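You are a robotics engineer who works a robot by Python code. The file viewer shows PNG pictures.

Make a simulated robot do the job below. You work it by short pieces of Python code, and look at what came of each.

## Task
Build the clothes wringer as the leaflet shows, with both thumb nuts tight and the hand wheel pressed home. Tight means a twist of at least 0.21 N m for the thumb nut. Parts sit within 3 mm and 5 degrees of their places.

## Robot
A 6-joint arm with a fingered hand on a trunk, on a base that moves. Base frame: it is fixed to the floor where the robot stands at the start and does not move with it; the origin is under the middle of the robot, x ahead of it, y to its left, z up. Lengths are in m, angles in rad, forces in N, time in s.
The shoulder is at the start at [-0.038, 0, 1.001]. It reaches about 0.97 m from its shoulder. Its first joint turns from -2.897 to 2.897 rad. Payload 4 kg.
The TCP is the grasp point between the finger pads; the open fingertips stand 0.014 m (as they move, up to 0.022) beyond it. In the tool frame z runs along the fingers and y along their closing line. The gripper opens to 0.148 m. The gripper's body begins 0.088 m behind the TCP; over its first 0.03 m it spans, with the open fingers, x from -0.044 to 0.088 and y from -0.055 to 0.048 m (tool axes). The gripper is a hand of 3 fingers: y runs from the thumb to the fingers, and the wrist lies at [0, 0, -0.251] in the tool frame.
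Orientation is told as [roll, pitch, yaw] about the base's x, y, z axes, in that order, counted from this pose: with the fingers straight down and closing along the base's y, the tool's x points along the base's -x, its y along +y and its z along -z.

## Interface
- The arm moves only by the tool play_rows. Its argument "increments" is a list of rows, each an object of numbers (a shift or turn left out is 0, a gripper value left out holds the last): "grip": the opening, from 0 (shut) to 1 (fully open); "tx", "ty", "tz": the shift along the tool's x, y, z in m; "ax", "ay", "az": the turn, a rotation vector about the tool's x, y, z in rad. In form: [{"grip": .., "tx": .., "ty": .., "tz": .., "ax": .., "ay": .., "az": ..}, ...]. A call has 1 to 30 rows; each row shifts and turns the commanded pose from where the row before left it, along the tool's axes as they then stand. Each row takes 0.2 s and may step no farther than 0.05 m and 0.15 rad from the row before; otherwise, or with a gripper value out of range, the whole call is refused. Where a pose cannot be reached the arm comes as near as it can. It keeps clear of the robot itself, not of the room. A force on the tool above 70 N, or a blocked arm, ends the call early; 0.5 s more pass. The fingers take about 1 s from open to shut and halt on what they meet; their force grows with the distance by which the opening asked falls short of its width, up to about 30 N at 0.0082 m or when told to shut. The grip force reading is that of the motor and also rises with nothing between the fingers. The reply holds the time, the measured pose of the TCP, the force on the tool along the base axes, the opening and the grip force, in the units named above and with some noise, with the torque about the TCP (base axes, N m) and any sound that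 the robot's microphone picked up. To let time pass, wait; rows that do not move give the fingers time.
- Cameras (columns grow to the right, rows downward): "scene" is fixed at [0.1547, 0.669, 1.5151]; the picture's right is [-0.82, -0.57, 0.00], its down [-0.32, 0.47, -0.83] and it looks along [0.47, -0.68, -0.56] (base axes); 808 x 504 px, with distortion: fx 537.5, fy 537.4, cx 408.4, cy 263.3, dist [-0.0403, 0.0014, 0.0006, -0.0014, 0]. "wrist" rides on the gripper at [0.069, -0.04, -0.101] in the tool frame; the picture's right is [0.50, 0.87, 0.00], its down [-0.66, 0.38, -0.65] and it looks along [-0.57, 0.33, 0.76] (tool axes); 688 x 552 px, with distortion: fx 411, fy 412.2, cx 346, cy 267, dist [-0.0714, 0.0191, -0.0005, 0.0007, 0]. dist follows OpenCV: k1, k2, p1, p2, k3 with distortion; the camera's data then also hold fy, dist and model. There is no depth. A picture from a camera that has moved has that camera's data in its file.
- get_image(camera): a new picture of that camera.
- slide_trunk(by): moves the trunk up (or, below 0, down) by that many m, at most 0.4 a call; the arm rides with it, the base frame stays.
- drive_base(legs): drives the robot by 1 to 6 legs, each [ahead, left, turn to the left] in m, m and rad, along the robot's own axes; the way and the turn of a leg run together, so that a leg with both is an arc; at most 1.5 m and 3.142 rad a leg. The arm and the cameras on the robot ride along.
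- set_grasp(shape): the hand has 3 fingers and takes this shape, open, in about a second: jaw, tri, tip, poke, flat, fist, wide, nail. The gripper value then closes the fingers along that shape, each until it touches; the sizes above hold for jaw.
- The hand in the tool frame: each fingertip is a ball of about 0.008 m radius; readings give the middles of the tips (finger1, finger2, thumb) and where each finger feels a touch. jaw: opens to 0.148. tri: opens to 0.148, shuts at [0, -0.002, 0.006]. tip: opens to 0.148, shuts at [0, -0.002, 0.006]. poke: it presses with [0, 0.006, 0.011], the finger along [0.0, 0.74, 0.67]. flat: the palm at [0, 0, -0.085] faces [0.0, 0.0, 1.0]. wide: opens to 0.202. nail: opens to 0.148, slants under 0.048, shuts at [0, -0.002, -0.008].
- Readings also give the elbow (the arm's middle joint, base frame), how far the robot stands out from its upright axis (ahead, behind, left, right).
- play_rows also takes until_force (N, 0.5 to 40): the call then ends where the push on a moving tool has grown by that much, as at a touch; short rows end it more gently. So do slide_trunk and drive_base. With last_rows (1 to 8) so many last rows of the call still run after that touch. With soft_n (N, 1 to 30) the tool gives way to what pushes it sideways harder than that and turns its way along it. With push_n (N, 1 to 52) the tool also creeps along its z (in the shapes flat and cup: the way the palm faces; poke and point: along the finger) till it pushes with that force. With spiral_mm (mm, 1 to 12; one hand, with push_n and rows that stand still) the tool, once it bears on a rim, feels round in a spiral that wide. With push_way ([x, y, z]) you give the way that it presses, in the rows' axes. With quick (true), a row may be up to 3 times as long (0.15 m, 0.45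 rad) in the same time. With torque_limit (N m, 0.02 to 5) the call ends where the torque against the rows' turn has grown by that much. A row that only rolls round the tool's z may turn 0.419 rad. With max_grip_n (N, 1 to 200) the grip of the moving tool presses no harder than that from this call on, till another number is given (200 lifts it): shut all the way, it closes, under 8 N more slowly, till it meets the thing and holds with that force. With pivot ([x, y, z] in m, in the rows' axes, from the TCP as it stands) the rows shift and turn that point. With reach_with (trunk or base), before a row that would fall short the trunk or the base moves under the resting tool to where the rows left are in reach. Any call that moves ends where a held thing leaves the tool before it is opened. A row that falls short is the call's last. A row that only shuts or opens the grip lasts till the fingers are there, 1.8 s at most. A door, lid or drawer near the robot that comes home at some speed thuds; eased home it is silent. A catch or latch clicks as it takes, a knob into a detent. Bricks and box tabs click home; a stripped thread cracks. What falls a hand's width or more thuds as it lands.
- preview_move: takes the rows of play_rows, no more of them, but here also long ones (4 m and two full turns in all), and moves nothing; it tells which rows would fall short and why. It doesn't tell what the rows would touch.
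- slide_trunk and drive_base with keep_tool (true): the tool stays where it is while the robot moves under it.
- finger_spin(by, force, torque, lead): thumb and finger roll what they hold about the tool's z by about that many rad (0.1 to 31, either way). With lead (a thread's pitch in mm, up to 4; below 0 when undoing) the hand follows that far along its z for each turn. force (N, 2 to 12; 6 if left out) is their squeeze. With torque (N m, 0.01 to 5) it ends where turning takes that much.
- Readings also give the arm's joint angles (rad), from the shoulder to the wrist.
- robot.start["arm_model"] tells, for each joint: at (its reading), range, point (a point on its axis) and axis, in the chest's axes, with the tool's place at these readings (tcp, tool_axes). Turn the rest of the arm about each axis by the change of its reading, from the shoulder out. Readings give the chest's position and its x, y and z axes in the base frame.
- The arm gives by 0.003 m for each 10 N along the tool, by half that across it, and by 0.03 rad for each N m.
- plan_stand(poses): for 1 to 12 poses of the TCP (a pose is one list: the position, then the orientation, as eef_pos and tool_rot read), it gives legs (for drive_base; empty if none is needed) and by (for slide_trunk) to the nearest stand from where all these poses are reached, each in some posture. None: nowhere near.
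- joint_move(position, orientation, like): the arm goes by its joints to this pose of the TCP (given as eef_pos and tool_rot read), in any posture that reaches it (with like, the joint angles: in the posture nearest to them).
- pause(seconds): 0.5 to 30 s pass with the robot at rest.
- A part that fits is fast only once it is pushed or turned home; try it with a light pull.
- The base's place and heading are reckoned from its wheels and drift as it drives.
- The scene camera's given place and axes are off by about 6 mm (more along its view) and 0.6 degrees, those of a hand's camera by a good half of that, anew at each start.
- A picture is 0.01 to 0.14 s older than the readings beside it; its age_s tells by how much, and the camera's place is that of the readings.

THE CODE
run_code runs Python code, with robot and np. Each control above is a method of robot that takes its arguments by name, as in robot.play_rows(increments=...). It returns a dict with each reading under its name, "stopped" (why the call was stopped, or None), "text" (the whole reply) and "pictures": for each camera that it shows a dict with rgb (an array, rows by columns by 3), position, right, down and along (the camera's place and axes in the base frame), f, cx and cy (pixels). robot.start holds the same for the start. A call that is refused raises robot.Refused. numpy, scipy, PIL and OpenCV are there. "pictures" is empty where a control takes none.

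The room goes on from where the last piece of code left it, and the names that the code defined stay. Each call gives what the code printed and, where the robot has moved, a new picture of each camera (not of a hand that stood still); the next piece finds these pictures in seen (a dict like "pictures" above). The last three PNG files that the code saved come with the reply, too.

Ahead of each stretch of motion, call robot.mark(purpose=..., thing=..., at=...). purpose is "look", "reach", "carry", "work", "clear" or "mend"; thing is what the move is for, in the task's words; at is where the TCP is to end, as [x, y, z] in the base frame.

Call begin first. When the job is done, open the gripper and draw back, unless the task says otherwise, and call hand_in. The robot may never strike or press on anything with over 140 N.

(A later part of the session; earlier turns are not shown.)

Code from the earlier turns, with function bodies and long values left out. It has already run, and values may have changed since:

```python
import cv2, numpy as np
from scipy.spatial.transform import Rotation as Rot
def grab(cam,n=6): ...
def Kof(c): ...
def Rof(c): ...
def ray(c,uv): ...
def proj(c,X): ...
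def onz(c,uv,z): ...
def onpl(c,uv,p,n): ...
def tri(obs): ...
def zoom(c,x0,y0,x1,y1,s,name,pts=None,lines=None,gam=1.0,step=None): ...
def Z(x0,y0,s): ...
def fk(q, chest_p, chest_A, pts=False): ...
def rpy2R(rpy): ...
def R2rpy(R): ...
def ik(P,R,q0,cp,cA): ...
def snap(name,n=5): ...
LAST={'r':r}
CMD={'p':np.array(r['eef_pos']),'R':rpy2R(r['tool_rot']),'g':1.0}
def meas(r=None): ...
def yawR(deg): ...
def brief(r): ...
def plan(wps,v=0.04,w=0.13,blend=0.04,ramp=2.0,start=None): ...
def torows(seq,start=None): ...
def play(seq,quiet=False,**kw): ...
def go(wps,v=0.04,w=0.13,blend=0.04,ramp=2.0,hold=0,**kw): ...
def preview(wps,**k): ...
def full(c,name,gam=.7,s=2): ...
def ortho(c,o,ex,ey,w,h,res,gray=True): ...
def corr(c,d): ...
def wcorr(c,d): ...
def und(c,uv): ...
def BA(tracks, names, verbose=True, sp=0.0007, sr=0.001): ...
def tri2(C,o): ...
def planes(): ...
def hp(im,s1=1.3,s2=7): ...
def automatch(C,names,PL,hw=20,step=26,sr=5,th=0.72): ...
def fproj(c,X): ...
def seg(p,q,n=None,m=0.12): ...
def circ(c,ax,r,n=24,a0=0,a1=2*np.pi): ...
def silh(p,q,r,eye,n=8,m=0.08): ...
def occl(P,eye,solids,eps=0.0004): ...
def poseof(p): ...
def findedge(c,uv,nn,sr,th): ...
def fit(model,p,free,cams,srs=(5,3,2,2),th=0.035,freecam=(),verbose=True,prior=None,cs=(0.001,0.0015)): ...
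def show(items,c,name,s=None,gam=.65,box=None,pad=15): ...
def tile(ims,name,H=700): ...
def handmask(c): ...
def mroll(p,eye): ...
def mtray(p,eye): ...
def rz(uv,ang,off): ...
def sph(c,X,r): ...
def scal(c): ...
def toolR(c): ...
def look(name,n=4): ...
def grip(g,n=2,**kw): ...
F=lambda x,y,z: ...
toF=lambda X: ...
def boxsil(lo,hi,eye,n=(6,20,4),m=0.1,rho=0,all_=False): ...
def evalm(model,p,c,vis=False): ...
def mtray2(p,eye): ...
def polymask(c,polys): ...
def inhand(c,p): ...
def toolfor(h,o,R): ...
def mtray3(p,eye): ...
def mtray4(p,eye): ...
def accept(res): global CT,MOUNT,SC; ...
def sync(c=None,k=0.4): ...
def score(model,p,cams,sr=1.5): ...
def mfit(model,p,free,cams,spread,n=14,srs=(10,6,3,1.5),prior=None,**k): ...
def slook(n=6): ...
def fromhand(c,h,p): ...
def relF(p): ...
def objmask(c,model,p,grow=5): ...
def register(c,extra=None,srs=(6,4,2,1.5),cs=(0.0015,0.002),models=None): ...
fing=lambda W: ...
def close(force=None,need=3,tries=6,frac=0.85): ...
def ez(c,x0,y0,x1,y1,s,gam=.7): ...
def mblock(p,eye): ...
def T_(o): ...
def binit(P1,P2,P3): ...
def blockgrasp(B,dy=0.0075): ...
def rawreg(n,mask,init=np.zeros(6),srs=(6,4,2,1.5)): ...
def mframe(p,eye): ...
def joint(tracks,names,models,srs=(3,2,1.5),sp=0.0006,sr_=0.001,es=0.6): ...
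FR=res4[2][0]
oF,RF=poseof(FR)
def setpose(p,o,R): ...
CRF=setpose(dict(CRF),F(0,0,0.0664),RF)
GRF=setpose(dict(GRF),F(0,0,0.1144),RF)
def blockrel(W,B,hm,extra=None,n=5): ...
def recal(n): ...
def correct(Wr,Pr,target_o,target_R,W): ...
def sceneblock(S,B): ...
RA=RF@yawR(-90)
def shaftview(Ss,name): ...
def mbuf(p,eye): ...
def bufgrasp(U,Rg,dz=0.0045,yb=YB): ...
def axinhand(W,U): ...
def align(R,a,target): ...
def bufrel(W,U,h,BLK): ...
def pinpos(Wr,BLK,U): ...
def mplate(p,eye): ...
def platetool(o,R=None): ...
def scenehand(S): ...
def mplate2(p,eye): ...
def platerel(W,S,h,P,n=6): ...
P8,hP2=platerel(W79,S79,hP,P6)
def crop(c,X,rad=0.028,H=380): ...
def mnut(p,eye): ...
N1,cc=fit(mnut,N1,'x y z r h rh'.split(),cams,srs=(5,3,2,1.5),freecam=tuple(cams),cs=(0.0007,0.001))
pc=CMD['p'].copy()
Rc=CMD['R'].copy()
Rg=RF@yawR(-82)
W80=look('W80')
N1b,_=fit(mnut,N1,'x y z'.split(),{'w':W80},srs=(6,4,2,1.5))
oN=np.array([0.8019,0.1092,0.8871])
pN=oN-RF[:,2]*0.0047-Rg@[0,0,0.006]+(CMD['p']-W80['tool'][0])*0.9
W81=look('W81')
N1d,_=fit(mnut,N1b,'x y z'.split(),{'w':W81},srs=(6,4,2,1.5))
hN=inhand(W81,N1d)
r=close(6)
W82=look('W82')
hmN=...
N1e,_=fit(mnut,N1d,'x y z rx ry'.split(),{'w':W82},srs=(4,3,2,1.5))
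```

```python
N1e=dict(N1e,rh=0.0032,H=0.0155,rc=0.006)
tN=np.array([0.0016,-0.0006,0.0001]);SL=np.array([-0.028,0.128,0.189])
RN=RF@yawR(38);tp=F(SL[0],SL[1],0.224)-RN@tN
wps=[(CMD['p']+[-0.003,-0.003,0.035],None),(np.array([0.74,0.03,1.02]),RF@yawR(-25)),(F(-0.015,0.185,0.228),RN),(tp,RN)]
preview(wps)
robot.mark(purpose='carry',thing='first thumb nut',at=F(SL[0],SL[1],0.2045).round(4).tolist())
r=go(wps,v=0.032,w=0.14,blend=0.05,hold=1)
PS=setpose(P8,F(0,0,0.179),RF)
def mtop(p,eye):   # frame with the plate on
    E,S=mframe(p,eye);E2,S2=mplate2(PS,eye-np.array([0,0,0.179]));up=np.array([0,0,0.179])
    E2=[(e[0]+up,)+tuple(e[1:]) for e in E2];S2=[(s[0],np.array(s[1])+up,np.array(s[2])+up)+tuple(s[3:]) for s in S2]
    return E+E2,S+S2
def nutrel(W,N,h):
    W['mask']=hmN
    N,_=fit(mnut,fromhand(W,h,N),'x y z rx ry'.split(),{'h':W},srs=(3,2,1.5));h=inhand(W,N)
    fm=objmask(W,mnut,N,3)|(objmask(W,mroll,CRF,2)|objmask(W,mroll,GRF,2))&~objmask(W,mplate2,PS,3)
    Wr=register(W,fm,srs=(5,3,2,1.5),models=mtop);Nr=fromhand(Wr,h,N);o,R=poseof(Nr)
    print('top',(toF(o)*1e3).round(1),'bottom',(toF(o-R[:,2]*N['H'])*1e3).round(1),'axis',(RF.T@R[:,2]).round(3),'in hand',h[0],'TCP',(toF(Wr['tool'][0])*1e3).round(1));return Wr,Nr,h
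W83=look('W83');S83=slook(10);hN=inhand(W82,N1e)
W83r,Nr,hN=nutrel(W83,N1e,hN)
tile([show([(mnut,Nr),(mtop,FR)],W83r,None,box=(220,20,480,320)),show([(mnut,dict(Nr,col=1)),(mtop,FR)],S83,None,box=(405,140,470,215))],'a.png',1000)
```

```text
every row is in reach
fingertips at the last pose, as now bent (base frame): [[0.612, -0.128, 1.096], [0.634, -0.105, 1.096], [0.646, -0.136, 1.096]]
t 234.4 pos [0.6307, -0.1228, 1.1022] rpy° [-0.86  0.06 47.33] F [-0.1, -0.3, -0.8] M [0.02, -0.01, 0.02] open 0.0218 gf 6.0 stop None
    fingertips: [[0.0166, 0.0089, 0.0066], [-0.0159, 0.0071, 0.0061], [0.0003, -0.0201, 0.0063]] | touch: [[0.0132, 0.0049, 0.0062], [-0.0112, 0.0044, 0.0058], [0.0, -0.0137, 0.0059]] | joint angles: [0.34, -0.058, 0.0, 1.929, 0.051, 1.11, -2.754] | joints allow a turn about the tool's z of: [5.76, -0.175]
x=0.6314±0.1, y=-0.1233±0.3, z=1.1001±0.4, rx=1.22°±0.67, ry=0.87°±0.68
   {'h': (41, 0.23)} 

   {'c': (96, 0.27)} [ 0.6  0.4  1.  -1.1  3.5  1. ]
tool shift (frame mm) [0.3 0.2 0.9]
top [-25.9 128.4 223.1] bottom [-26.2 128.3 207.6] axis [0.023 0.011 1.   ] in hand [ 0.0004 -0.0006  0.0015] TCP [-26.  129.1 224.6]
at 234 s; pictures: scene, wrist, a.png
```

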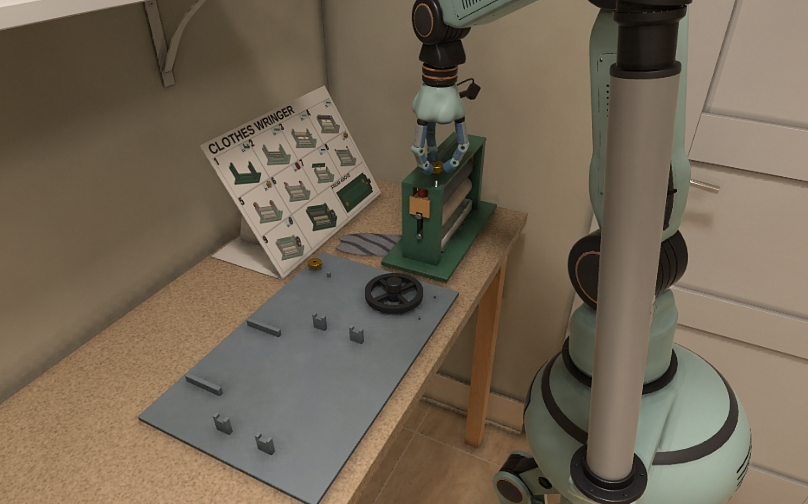

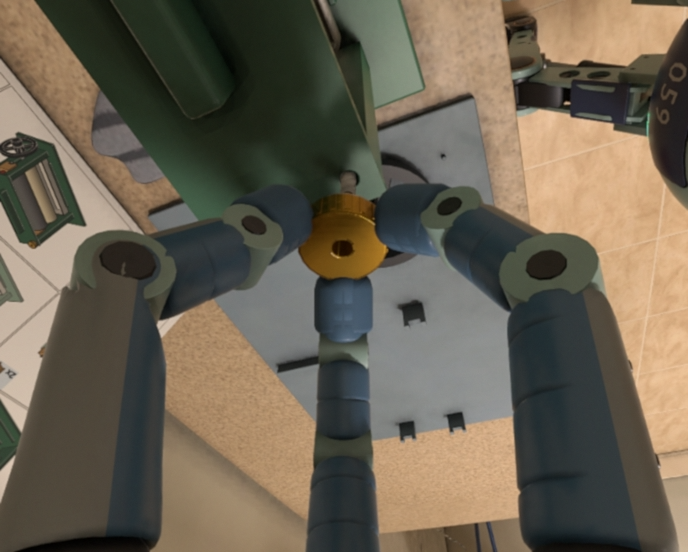

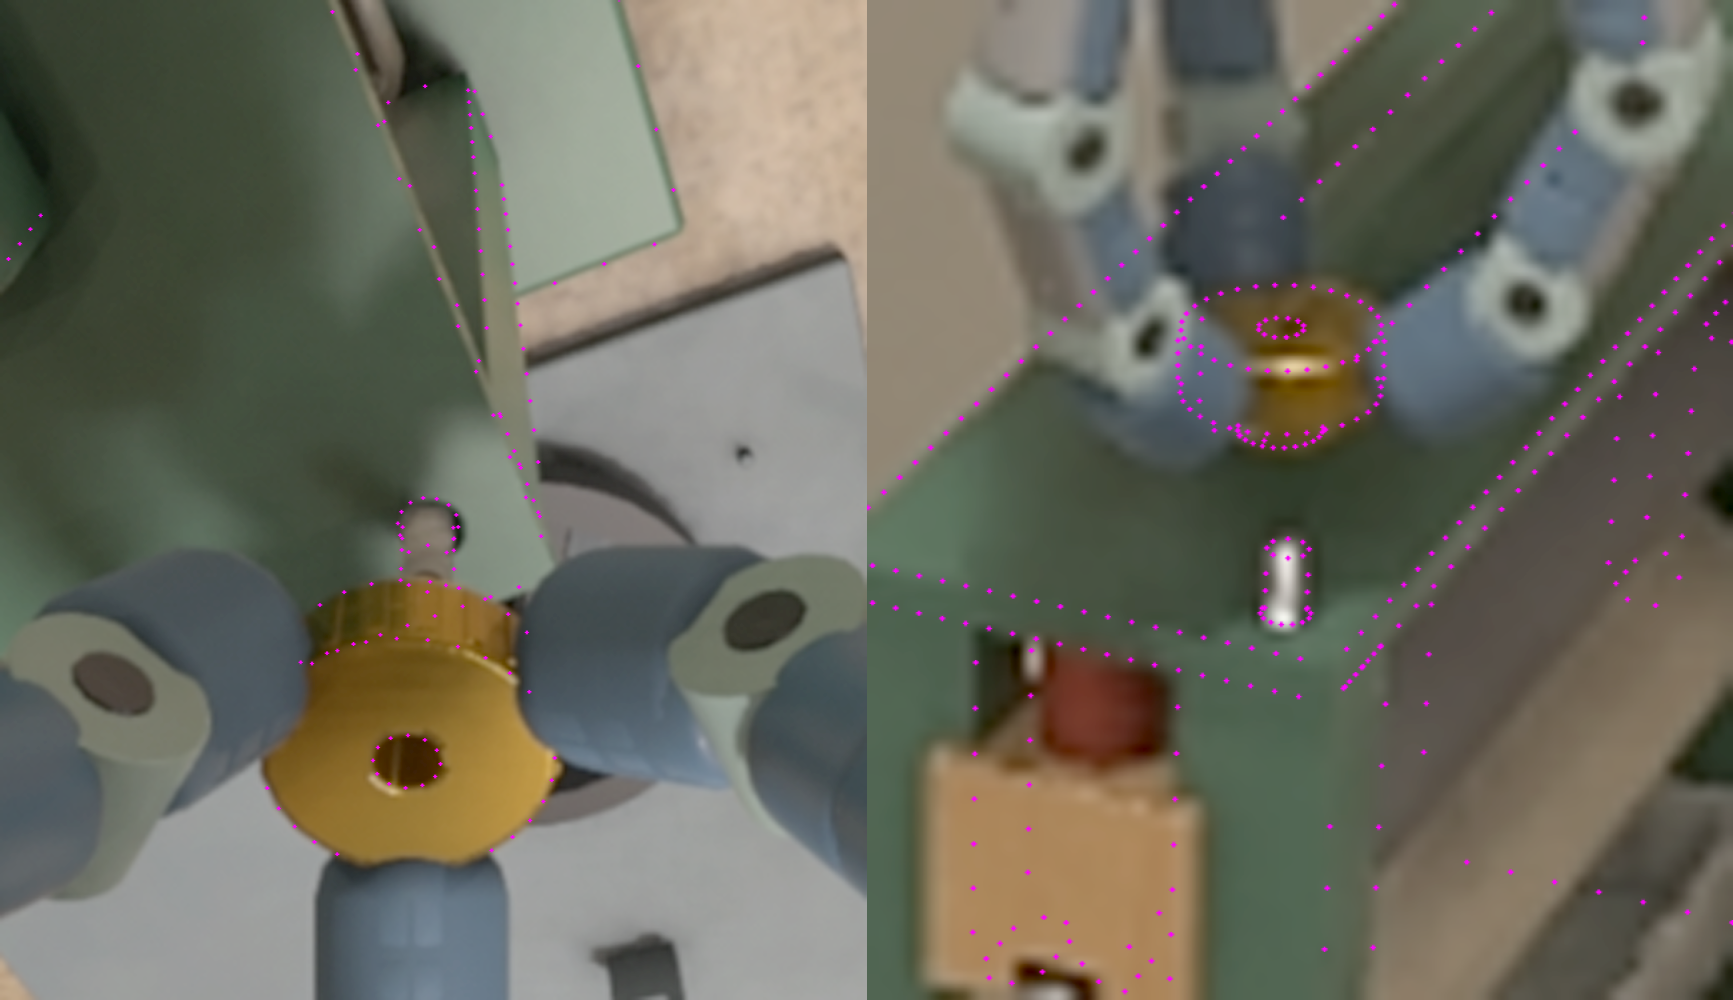

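```python
d=np.array([-0.0017,0.0,-0.016])
r=go([(CMD['p']+RF@(d*[1,1,.5]),None),(CMD['p']+RF@d,None)],v=0.008,ramp=1,hold=1)
W84=look('W84');S84=slook(12)
W84r,Nr,hN=nutrel(W84,N1e,hN)
tile([show([(mnut,Nr),(mtop,FR)],W84r,None,box=(220,20,480,320)),show([(mnut,dict(Nr,col=1)),(mtop,FR)],S84,None,box=(410,150,465,205))],'a.png',1000)
```

```text
t 235.5 pos [0.6297, -0.1226, 1.0853] rpy° [-0.97  0.17 47.33] F [-0.4, 0.3, 0.3] M [0.0, 0.01, 0.0] open 0.0218 gf 6.2 stop None
    fingertips: [[0.0166, 0.0089, 0.0066], [-0.0159, 0.0071, 0.0061], [0.0003, -0.0201, 0.0063]] | touch: [[0.013, 0.0048, 0.0057], [-0.0105, 0.0044, 0.0056], [0.0001, -0.0134, 0.0068]] | joint angles: [0.34, -0.045, 0.0, 1.963, 0.051, 1.063, -2.754] | joints allow a turn about the tool's z of: [5.76, -0.175]
x=0.6293±0.1, y=-0.1238±0.4, z=1.0845±0.6, rx=2.14°±0.70, ry=1.64°±0.74
   {'h': (41, 0.37)} 

   {'c': (73, 0.12)} [-0.2 -1.7  2.1  0.2 -1.6  0.5]
tool shift (frame mm) [-0.3 -1.7  2.1]
top [-28.8 126.6 208.8] bottom [-29.2 126.1 193.3] axis [0.028 0.029 0.999] in hand [ 0.0009 -0.0009  0.0007] TCP [-28.6 127.8 209.5]
at 236 s; pictures: scene, wrist, a.png
```

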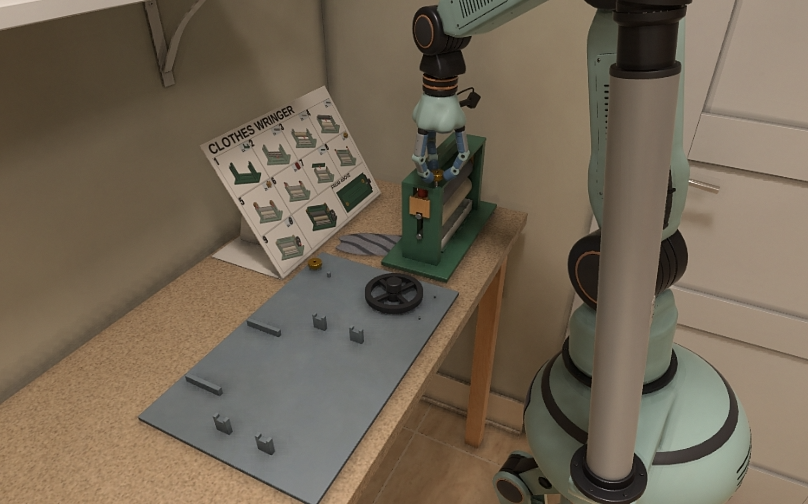

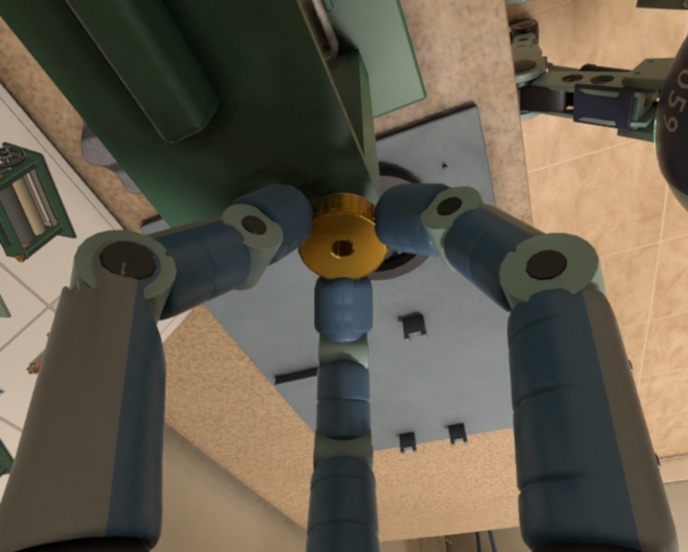

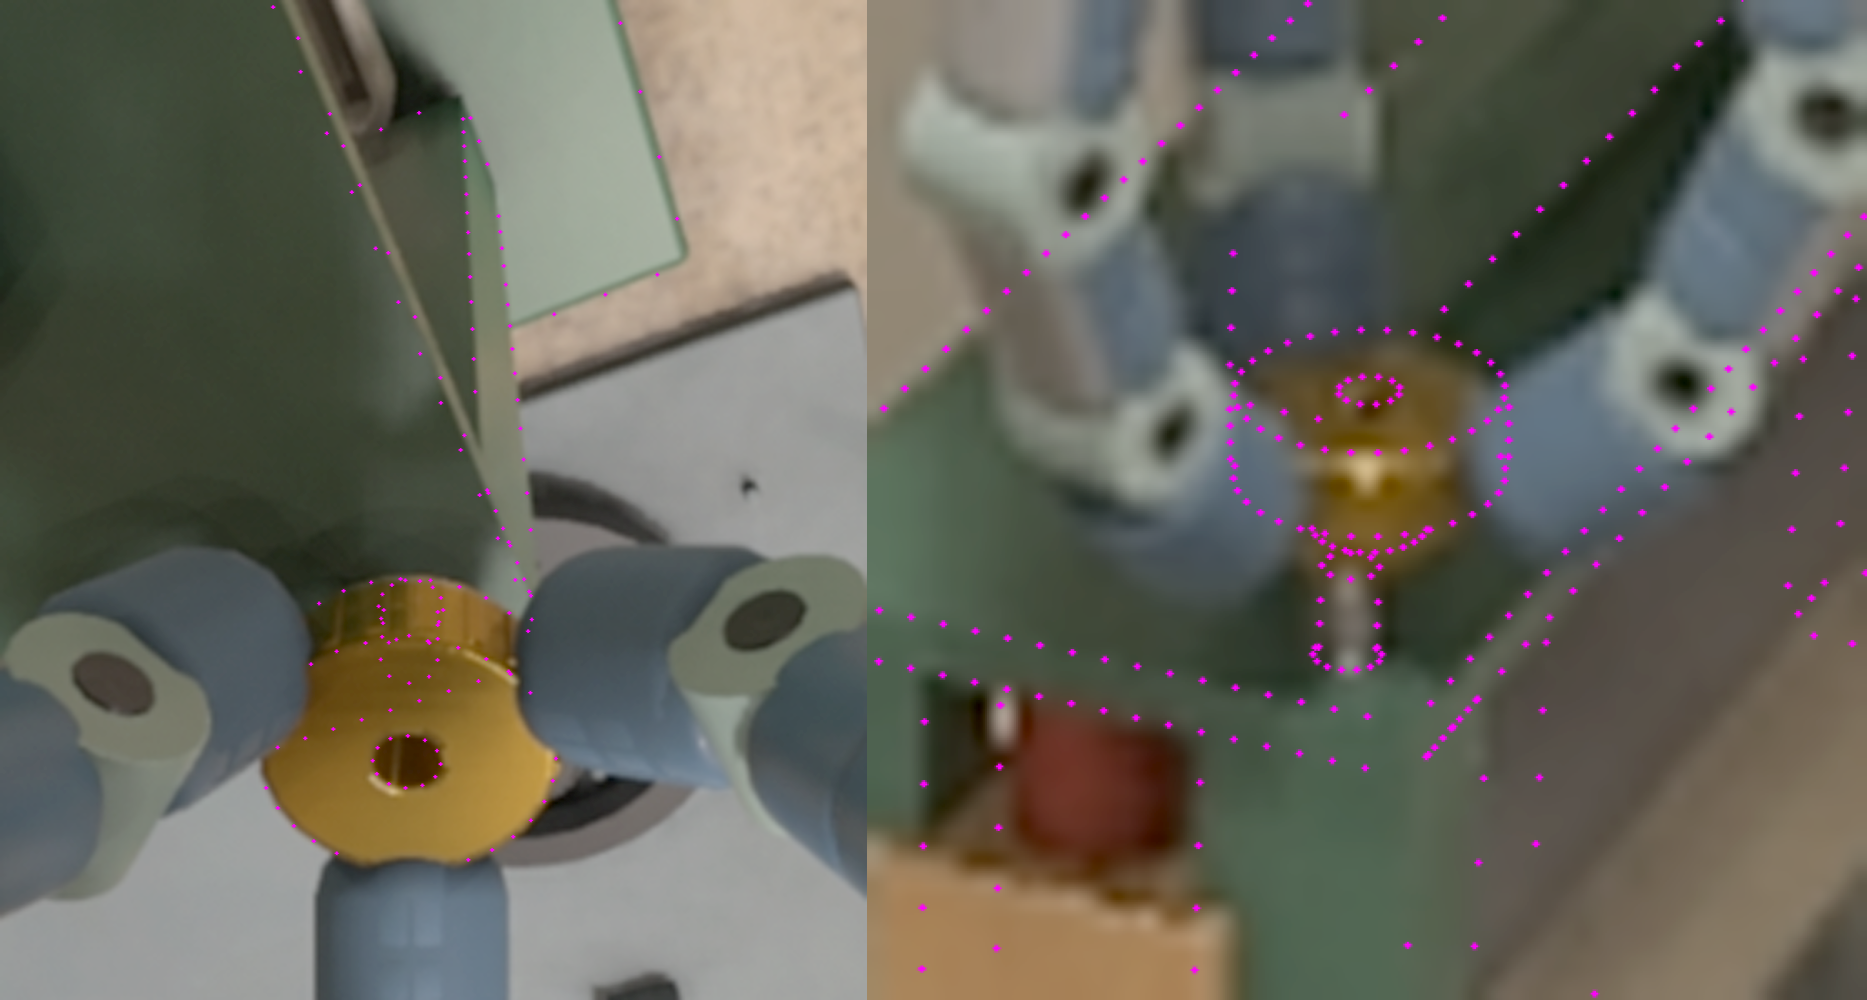

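```python
r=go([(CMD['p']+RF@[0.0003,0.0002,-0.001],None),(CMD['p']+RF@[0.0003,0.0002,-0.009],None)],v=0.0015,ramp=0,until_force=2.5)
W85=look('W85');S85=slook(12);print(toF(W85['tool'][0])*1e3)
W85r,Nr,hN2=nutrel(W85,N1e,hN)
tile([show([(mnut,Nr),(mtop,FR)],W85r,None,box=(220,20,480,320)),ez(S85,410,150,465,205,16)],'a.png',900)
```

```text
t 237.8 pos [0.6299, -0.1219, 1.0782] rpy° [-0.97  0.17 47.33] F [0.9, 1.1, -1.7] M [0.05, 0.0, -0.02] open 0.0218 gf 4.9 stop stopped in row 7: the force on the tool changed by as much as was asked; the commanded pose now lies on the row's line, as far along as the tool got
    fingertips: [[0.017, 0.0096, 0.0062], [-0.0157, 0.0093, 0.0064], [0.0003, -0.0201, 0.0063]] | touch: [[0.0125, 0.0049, 0.0061], [-0.0125, 0.0052, 0.0063], [0.0001, -0.0141, 0.0061]] | joint angles: [0.337, -0.037, 0.0, 1.977, 0.051, 1.038, -2.754] | joints allow a turn about the tool's z of: [5.76, -0.175] | stopped in row 7: the force on the tool changed by as much as was asked; the commanded pose now lies on the row's line, as far along as the tool got
[-27.4568 130.139  200.0541]
x=0.6296±0.1, y=-0.1233±0.3, z=1.0776±0.4, rx=0.95°±0.74, ry=2.34°±0.62
   {'h': (37, 0.26)} 

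   {'c': (71, 0.15)} [ 0.7  0.4  0.2 -0.6  2.5  1. ]
tool shift (frame mm) [0.4 0.3 0.1]
top [-27.7 129.1 199.9] bottom [-27.8 128.6 184.4] axis [0.009 0.033 0.999] in hand [ 0.0014 -0.0007  0.0003] TCP [-27.  130.5 200.2]
at 238 s; pictures: scene, wrist, a.png
```

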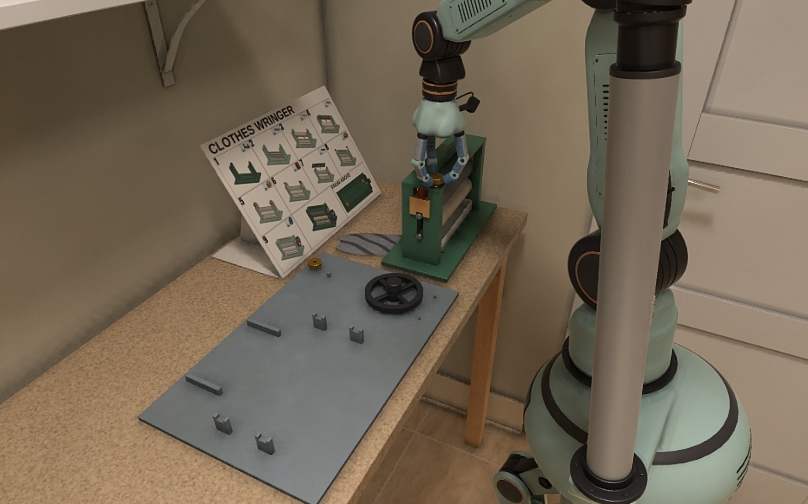

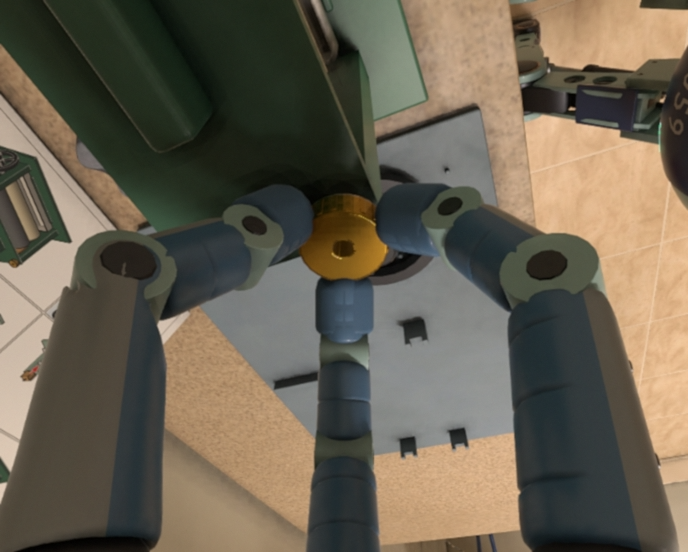

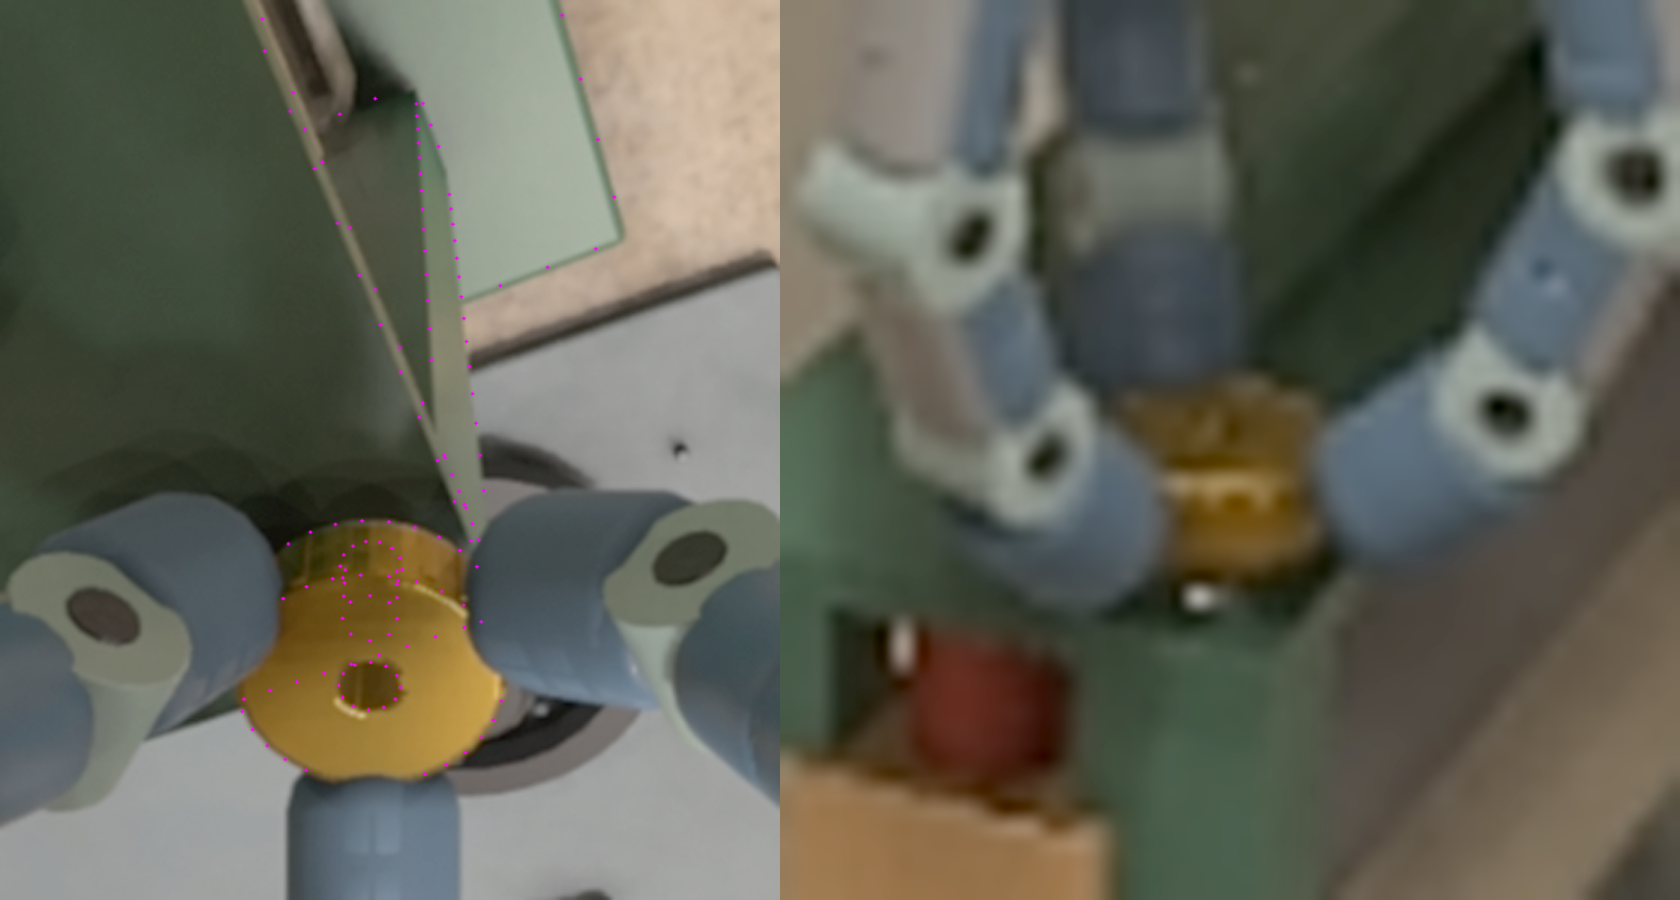

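```python
robot.mark(purpose='work',thing='first thumb nut',at=F(SL[0],SL[1],0.195).round(4).tolist())
def roll(total,step=0.38,tz=0.0,**kw):
    n=int(np.ceil(abs(total)/step));rows=[dict(az=total/n,tz=tz/n) if tz else dict(az=total/n) for i in range(n)]
    r=robot.play_rows(increments=rows,**kw);LAST['r']=r;CMD['p'],CMD['R']=meas(r);brief(r);print('   TCP in frame',(toF(CMD['p'])*1e3).round(1));return r
r=roll(5.3,0.3,pivot=[0.0012,-0.0008,0],push_n=2,torque_limit=0.15)
W86=look('W86');S86=slook(12);print(toF(W86['tool'][0])*1e3)
W86r,Nr,hN2=nutrel(W86,N1e,hN)
tile([show([(mnut,Nr),(mtop,FR)],W86r,None,box=(220,20,480,320)),ez(S86,410,150,465,205,16)],'a.png',900)
```

```text
t 241.9 pos [0.6271, -0.122, 1.0764] rpy° [ -0.23   0.74 103.65] F [0.4, 0.1, 2.4] M [-0.02, -0.01, 0.03] open 0.0226 gf 4.4 stop None
    fingertips: [[0.0154, 0.0098, 0.0058], [-0.0153, 0.0085, 0.0053], [0.0003, -0.0201, 0.0063]] | touch: [[0.0116, 0.0056, 0.006], [-0.0121, 0.004, 0.006], [0.0, -0.0146, 0.0066]] | joint angles: [0.34, -0.035, 0.0, 1.981, 0.052, 1.038, 2.541] | joints allow a turn about the tool's z of: [0.349, -5.411]
   TCP in frame [-30.3 130.5 198.6]
[-30.1925 130.0777 197.9375]
x=0.6283±0.2, y=-0.1229±0.2, z=1.0755±0.4, rx=4.24°±0.63, ry=0.42°±0.89
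   {'h': (36, 0.24)} 

   {'c': (23, 0.12)} [ 1.2  0.  -1.4 -0.5  0.2  0.5]
tool shift (frame mm) [ 1.1 -0.2 -1.4]
top [-28.2 129.2 196.2] bottom [-28.4 128.2 180.8] axis [0.015 0.063 0.998] in hand [ 0.0008 -0.0009  0.0003] TCP [-29.1 129.9 196.5]
at 242 s; pictures: scene, wrist, a.png
```

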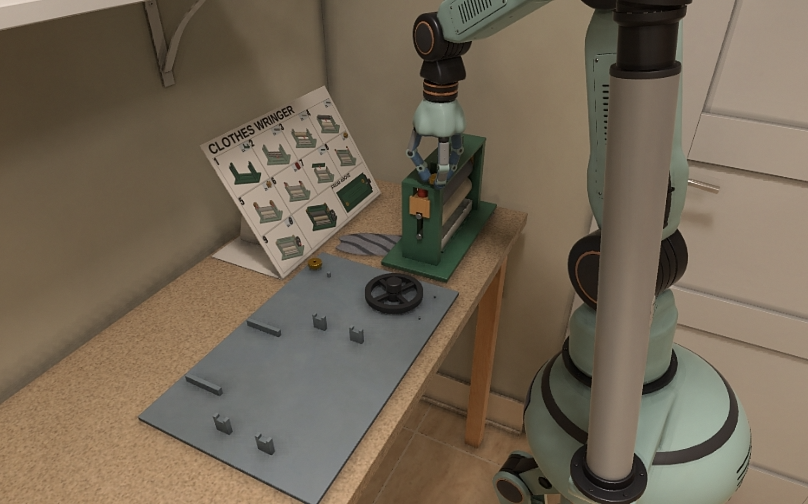

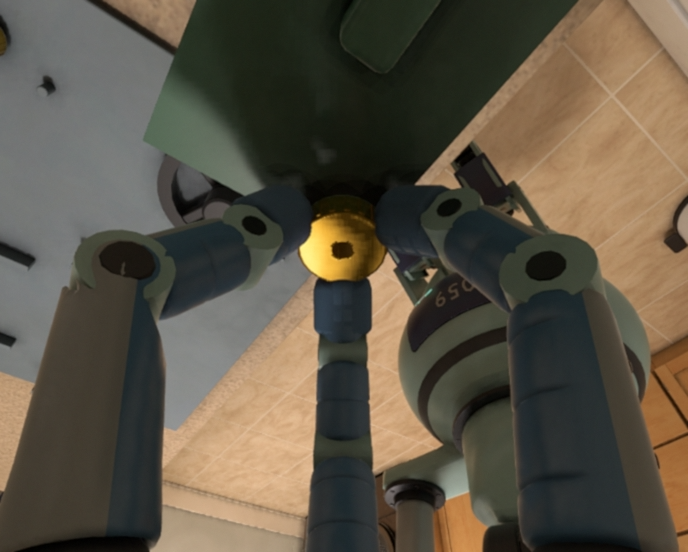

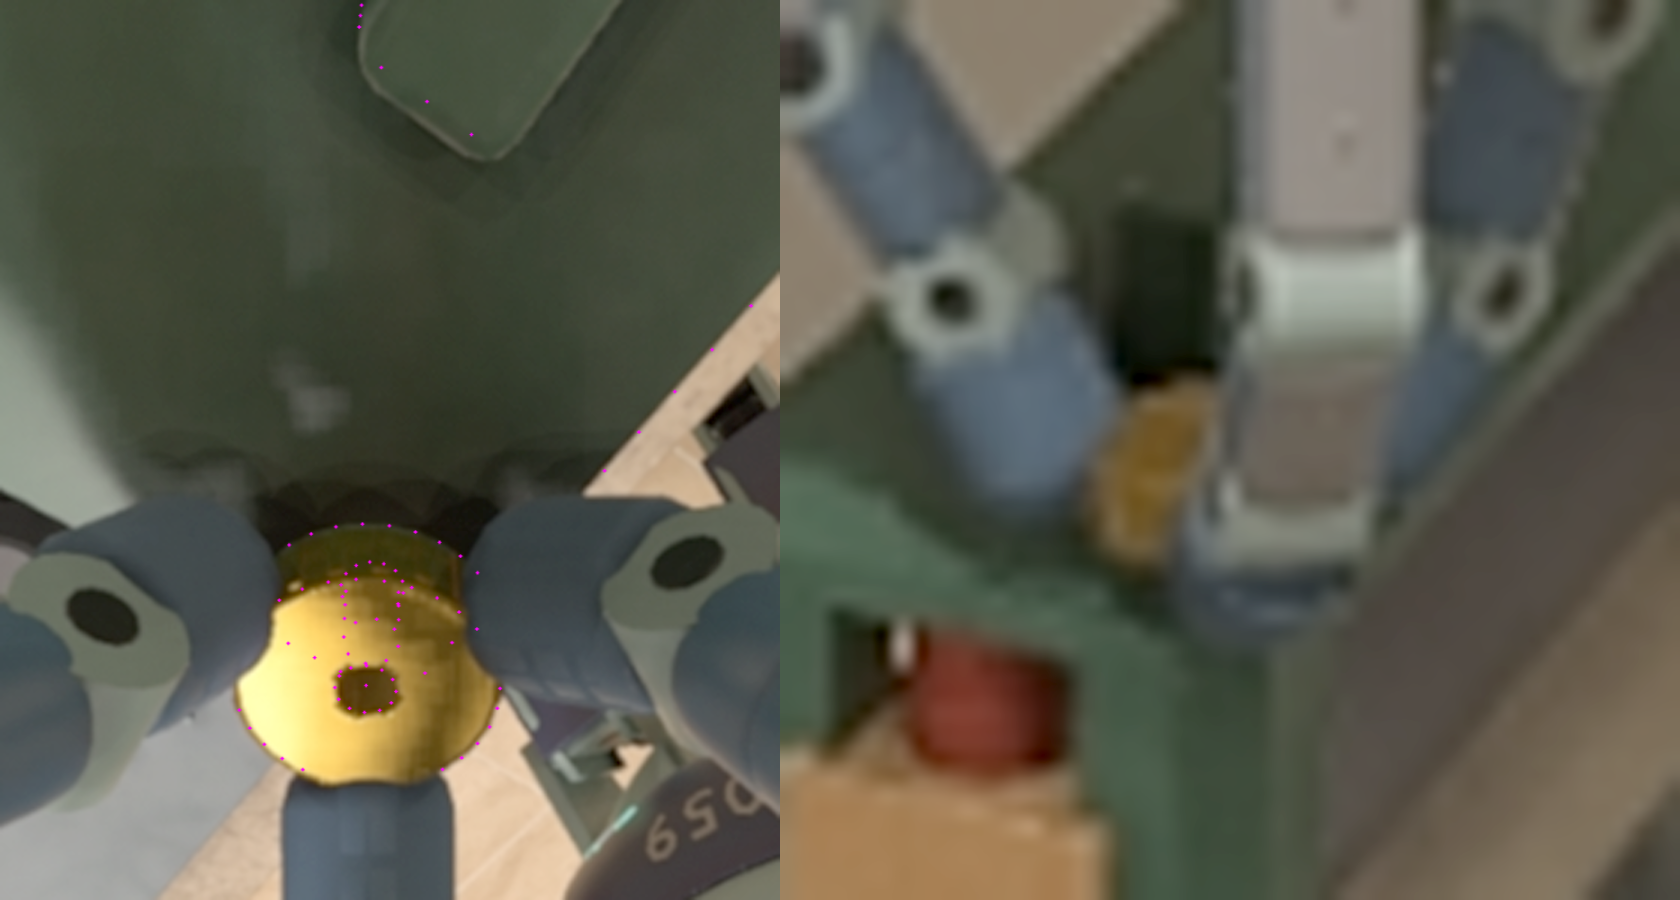

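```python
r=play([(CMD['p'],CMD['R'],0.27)]*2,quiet=True)
Rt=RF@yawR(-94);tp=F(-0.0284,0.1279,0.1988)
# shift first with a short turn, then plain rolls
r=play([(tp,align(CMD['R']@Rot.from_rotvec([0,0,-0.14]).as_matrix(),np.array([0,0,1.]),-RF[:,2]),0.27)],quiet=True)
r=roll(-2.85,0.41)
W87=look('W87');W87['mask']=handmask(W87)
W87r=register(W87,objmask(W87,mnut,Nr,4),models=mtop)
Nq,_=fit(mnut,setpose(N1e,F(-0.028,0.128,0.1975),RF),'x y z'.split(),{'w':W87r},srs=(5,3,2,1.5));print(relF(Nq),inhand(W87r,Nq)[0],toF(W87r['tool'][0]))
show([(mnut,Nq),(mtop,FR)],W87r,'a.png',box=(200,100,500,340))
```

```text
t 245.7 pos [0.6303, -0.125, 1.0757] rpy° [  0.52  -0.34 -84.86] F [0.5, -0.8, 0.2] M [-0.02, 0.01, -0.01] open 0.0392 gf 0.0 stop None
    fingertips: [[0.0243, 0.0136, 0.006], [-0.0242, 0.014, 0.0064], [0.0008, -0.0278, 0.0068]] | joint angles: [0.347, -0.026, 0.0, 1.972, 0.058, 1.04, -0.463] | joints allow a turn about the tool's z of: [3.316, -2.443]
   TCP in frame [-27.7 127.  197.9]

   {'c': (302, 0.35)} [-0.3 -1.   0.7  2.2  0.6  0. ]
tool shift (frame mm) [-0.5 -0.7  0.6]
x=0.6299±0.1, y=-0.1235±0.2, z=1.0771±0.2
   {'w': (68, 0.21)} 
(array([-27.8, 128.5, 199.2]), array([0., 0., 0.])) [ 0.002   0.0002 -0.0007] [-0.0281  0.1266  0.1986]
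at 246 s; pictures: scene, wrist, a.png
```

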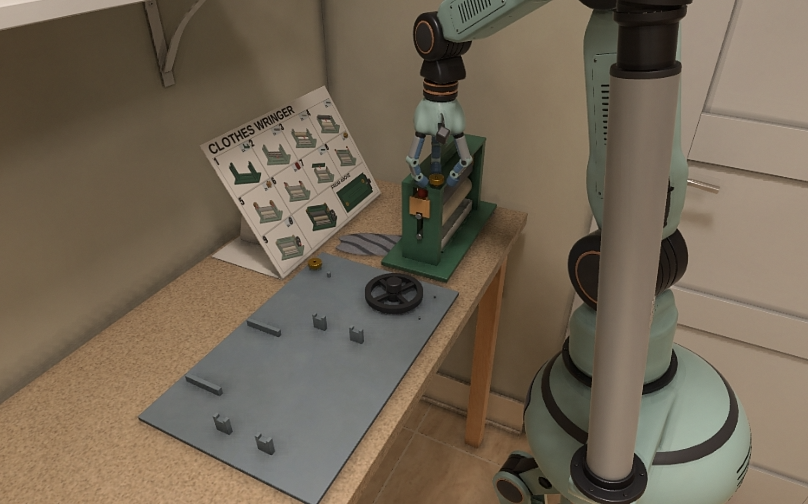

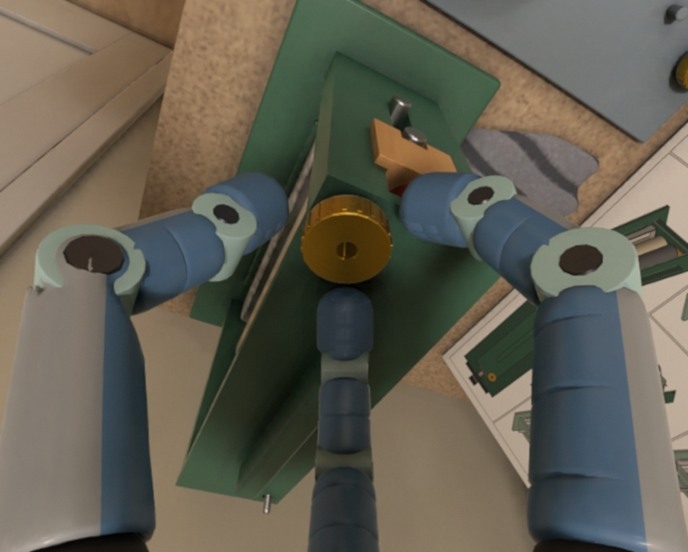

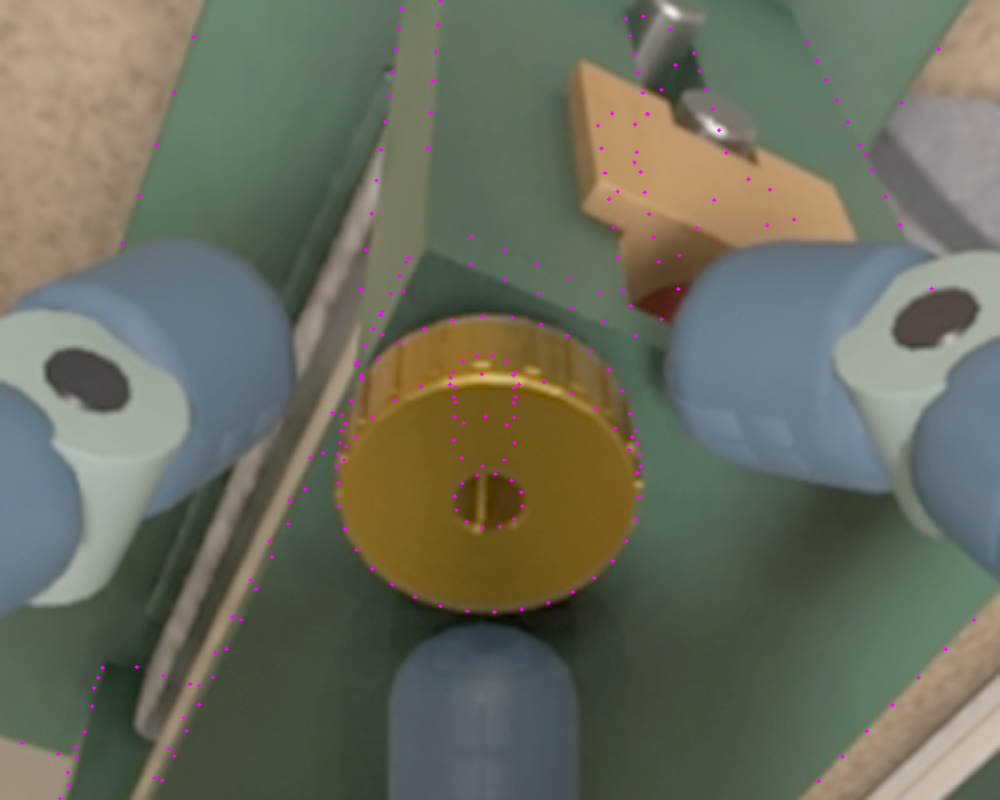

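```python
r=go([(CMD['p']+RF@[0,0.0013,0.0012],None)],ramp=0)
r=robot.finger_spin(by=31,force=6,torque=0.28,lead=1.0);LAST['r']=r;print(r['text']);CMD['p'],CMD['R']=meas(r)
```

```text
t 246.1 pos [0.6305, -0.1232, 1.0769] rpy° [  0.29  -0.4  -84.86] F [-0.2, 0.0, -0.9] M [-0.02, 0.01, 0.0] open 0.0392 gf 0.1 stop None
    fingertips: [[0.0243, 0.0136, 0.006], [-0.0242, 0.014, 0.0064], [0.0008, -0.0278, 0.0068]] | joint angles: [0.342, -0.028, 0.0, 1.97, 0.056, 1.044, -0.454] | joints allow a turn about the tool's z of: [3.316, -2.443]
time: 305.8
eef_pos: [0.6304, -0.1231, 1.0715]
tool_rot: [-0.008, 0.013, 1.829]
contact_force: [0.7, 0.0, 0.0]
mean force: [0.25, -0.39, -0.19]
moment: [0.03, -0.03, 0.05]
opening: 0.0312
grasp_force: 0.0
shape: tip
fingertips: [[0.0216, 0.0119, 0.0064], [-0.02, 0.0116, 0.0058], [0.0002, -0.0233, 0.0057]]
joint angles: [0.339, -0.026, 0.0, 1.983, 0.051, 1.025, 2.524]
elbow: [0.3287, -0.0078, 1.4652]
trunk travel left (down, up): [-0.25, 0.067]
robot x, y, heading: [0.2787, -0.0027, -0.001]
stands out: [0.431, 0.293, 0.352, 0.26]
chest position: [0.2153, 0.0, 1.1026]
chest axes: [[0.988, 0.0008, -0.1543], [-0.0009, 1.0, 0.0], [0.1543, 0.0001, 0.988]]
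fingers rolled: 18.675
strokes: 7
at 306 s; pictures: scene, wrist
```

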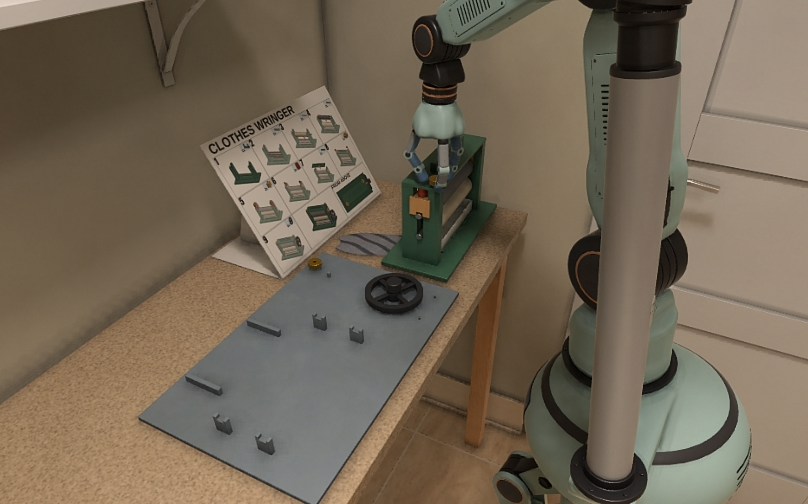

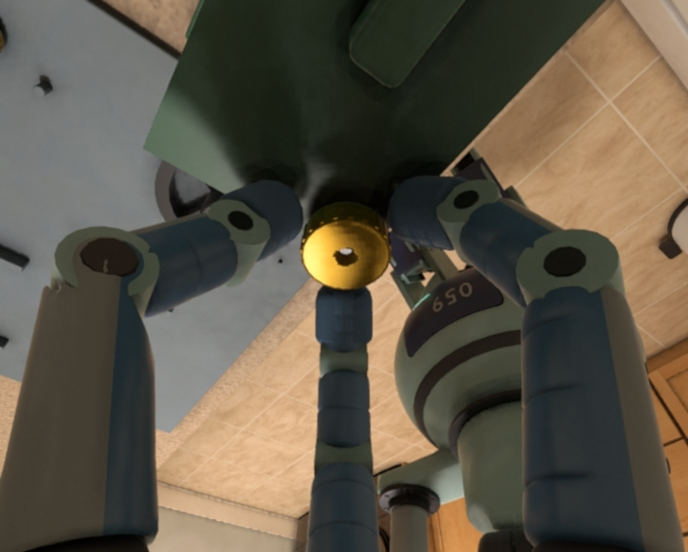

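```python
print(r['stopped'],[k for k in r if k not in('text',)])
W88=look('W88');S88=slook(12);W88['mask']=handmask(W88)|polymask(W88,[[(0,215),(200,185),(270,175),(302,190),(302,235),(240,290),(150,320),(150,552),(0,552)],[(388,185),(430,170),(500,175),(650,230),(688,552),(520,552),(520,300),(392,258)],[(312,288),(378,288),(385,552),(305,552)]])
print(toF(W88['tool'][0]))
W88r=register(W88,objmask(W88,mnut,Nq,6),models=mtop)
for c in(W88,W88r):
    Nq2,_=fit(mnut,setpose(N1e,F(-0.028,0.128,0.196),RF),'x y z'.split(),{'w':c},srs=(5,3,2,1.5));print(relF(Nq2),inhand(c,Nq2)[0],toF(c['tool'][0]))
tile([show([(mnut,Nq2),(mtop,FR)],W88r,None,box=(250,150,450,330)),ez(S88,410,150,465,205,16)],'a.png',900)
```

```text
None ['stopped', 'time', 'eef_pos', 'tool_rot', 'contact_force', 'mean force', 'moment', 'opening', 'grasp_force', 'shape', 'fingertips', 'joint angles', 'elbow', 'trunk travel left (down, up)', 'robot x, y, heading', 'stands out', 'chest position', 'chest axes', 'fingers rolled', 'strokes', 'pictures']
[-0.0276  0.1287  0.1932]

   {'c': (31, 0.13)} [ 1.3 -0.8  1.   1.2 -1.1  1.4]
tool shift (frame mm) [ 1.2 -1.   1. ]
x=0.6294±0.1, y=-0.1238±0.1, z=1.0725±0.3
   {'w': (55, 0.21)} 
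(array([-28.4, 128.4, 194.7]), array([0., 0., 0.])) [ 0.0003  0.0009 -0.0015] [-0.0276  0.1287  0.1932]
x=0.6289±0.1, y=-0.1233±0.2, z=1.0710±0.3
   {'w': (59, 0.33)} 
(array([-28.7, 128.9, 193.2]), array([0., 0., 0.])) [-0.0014  0.0023  0.0009] [-0.0264  0.1277  0.1941]
at 306 s; pictures: a.png
```

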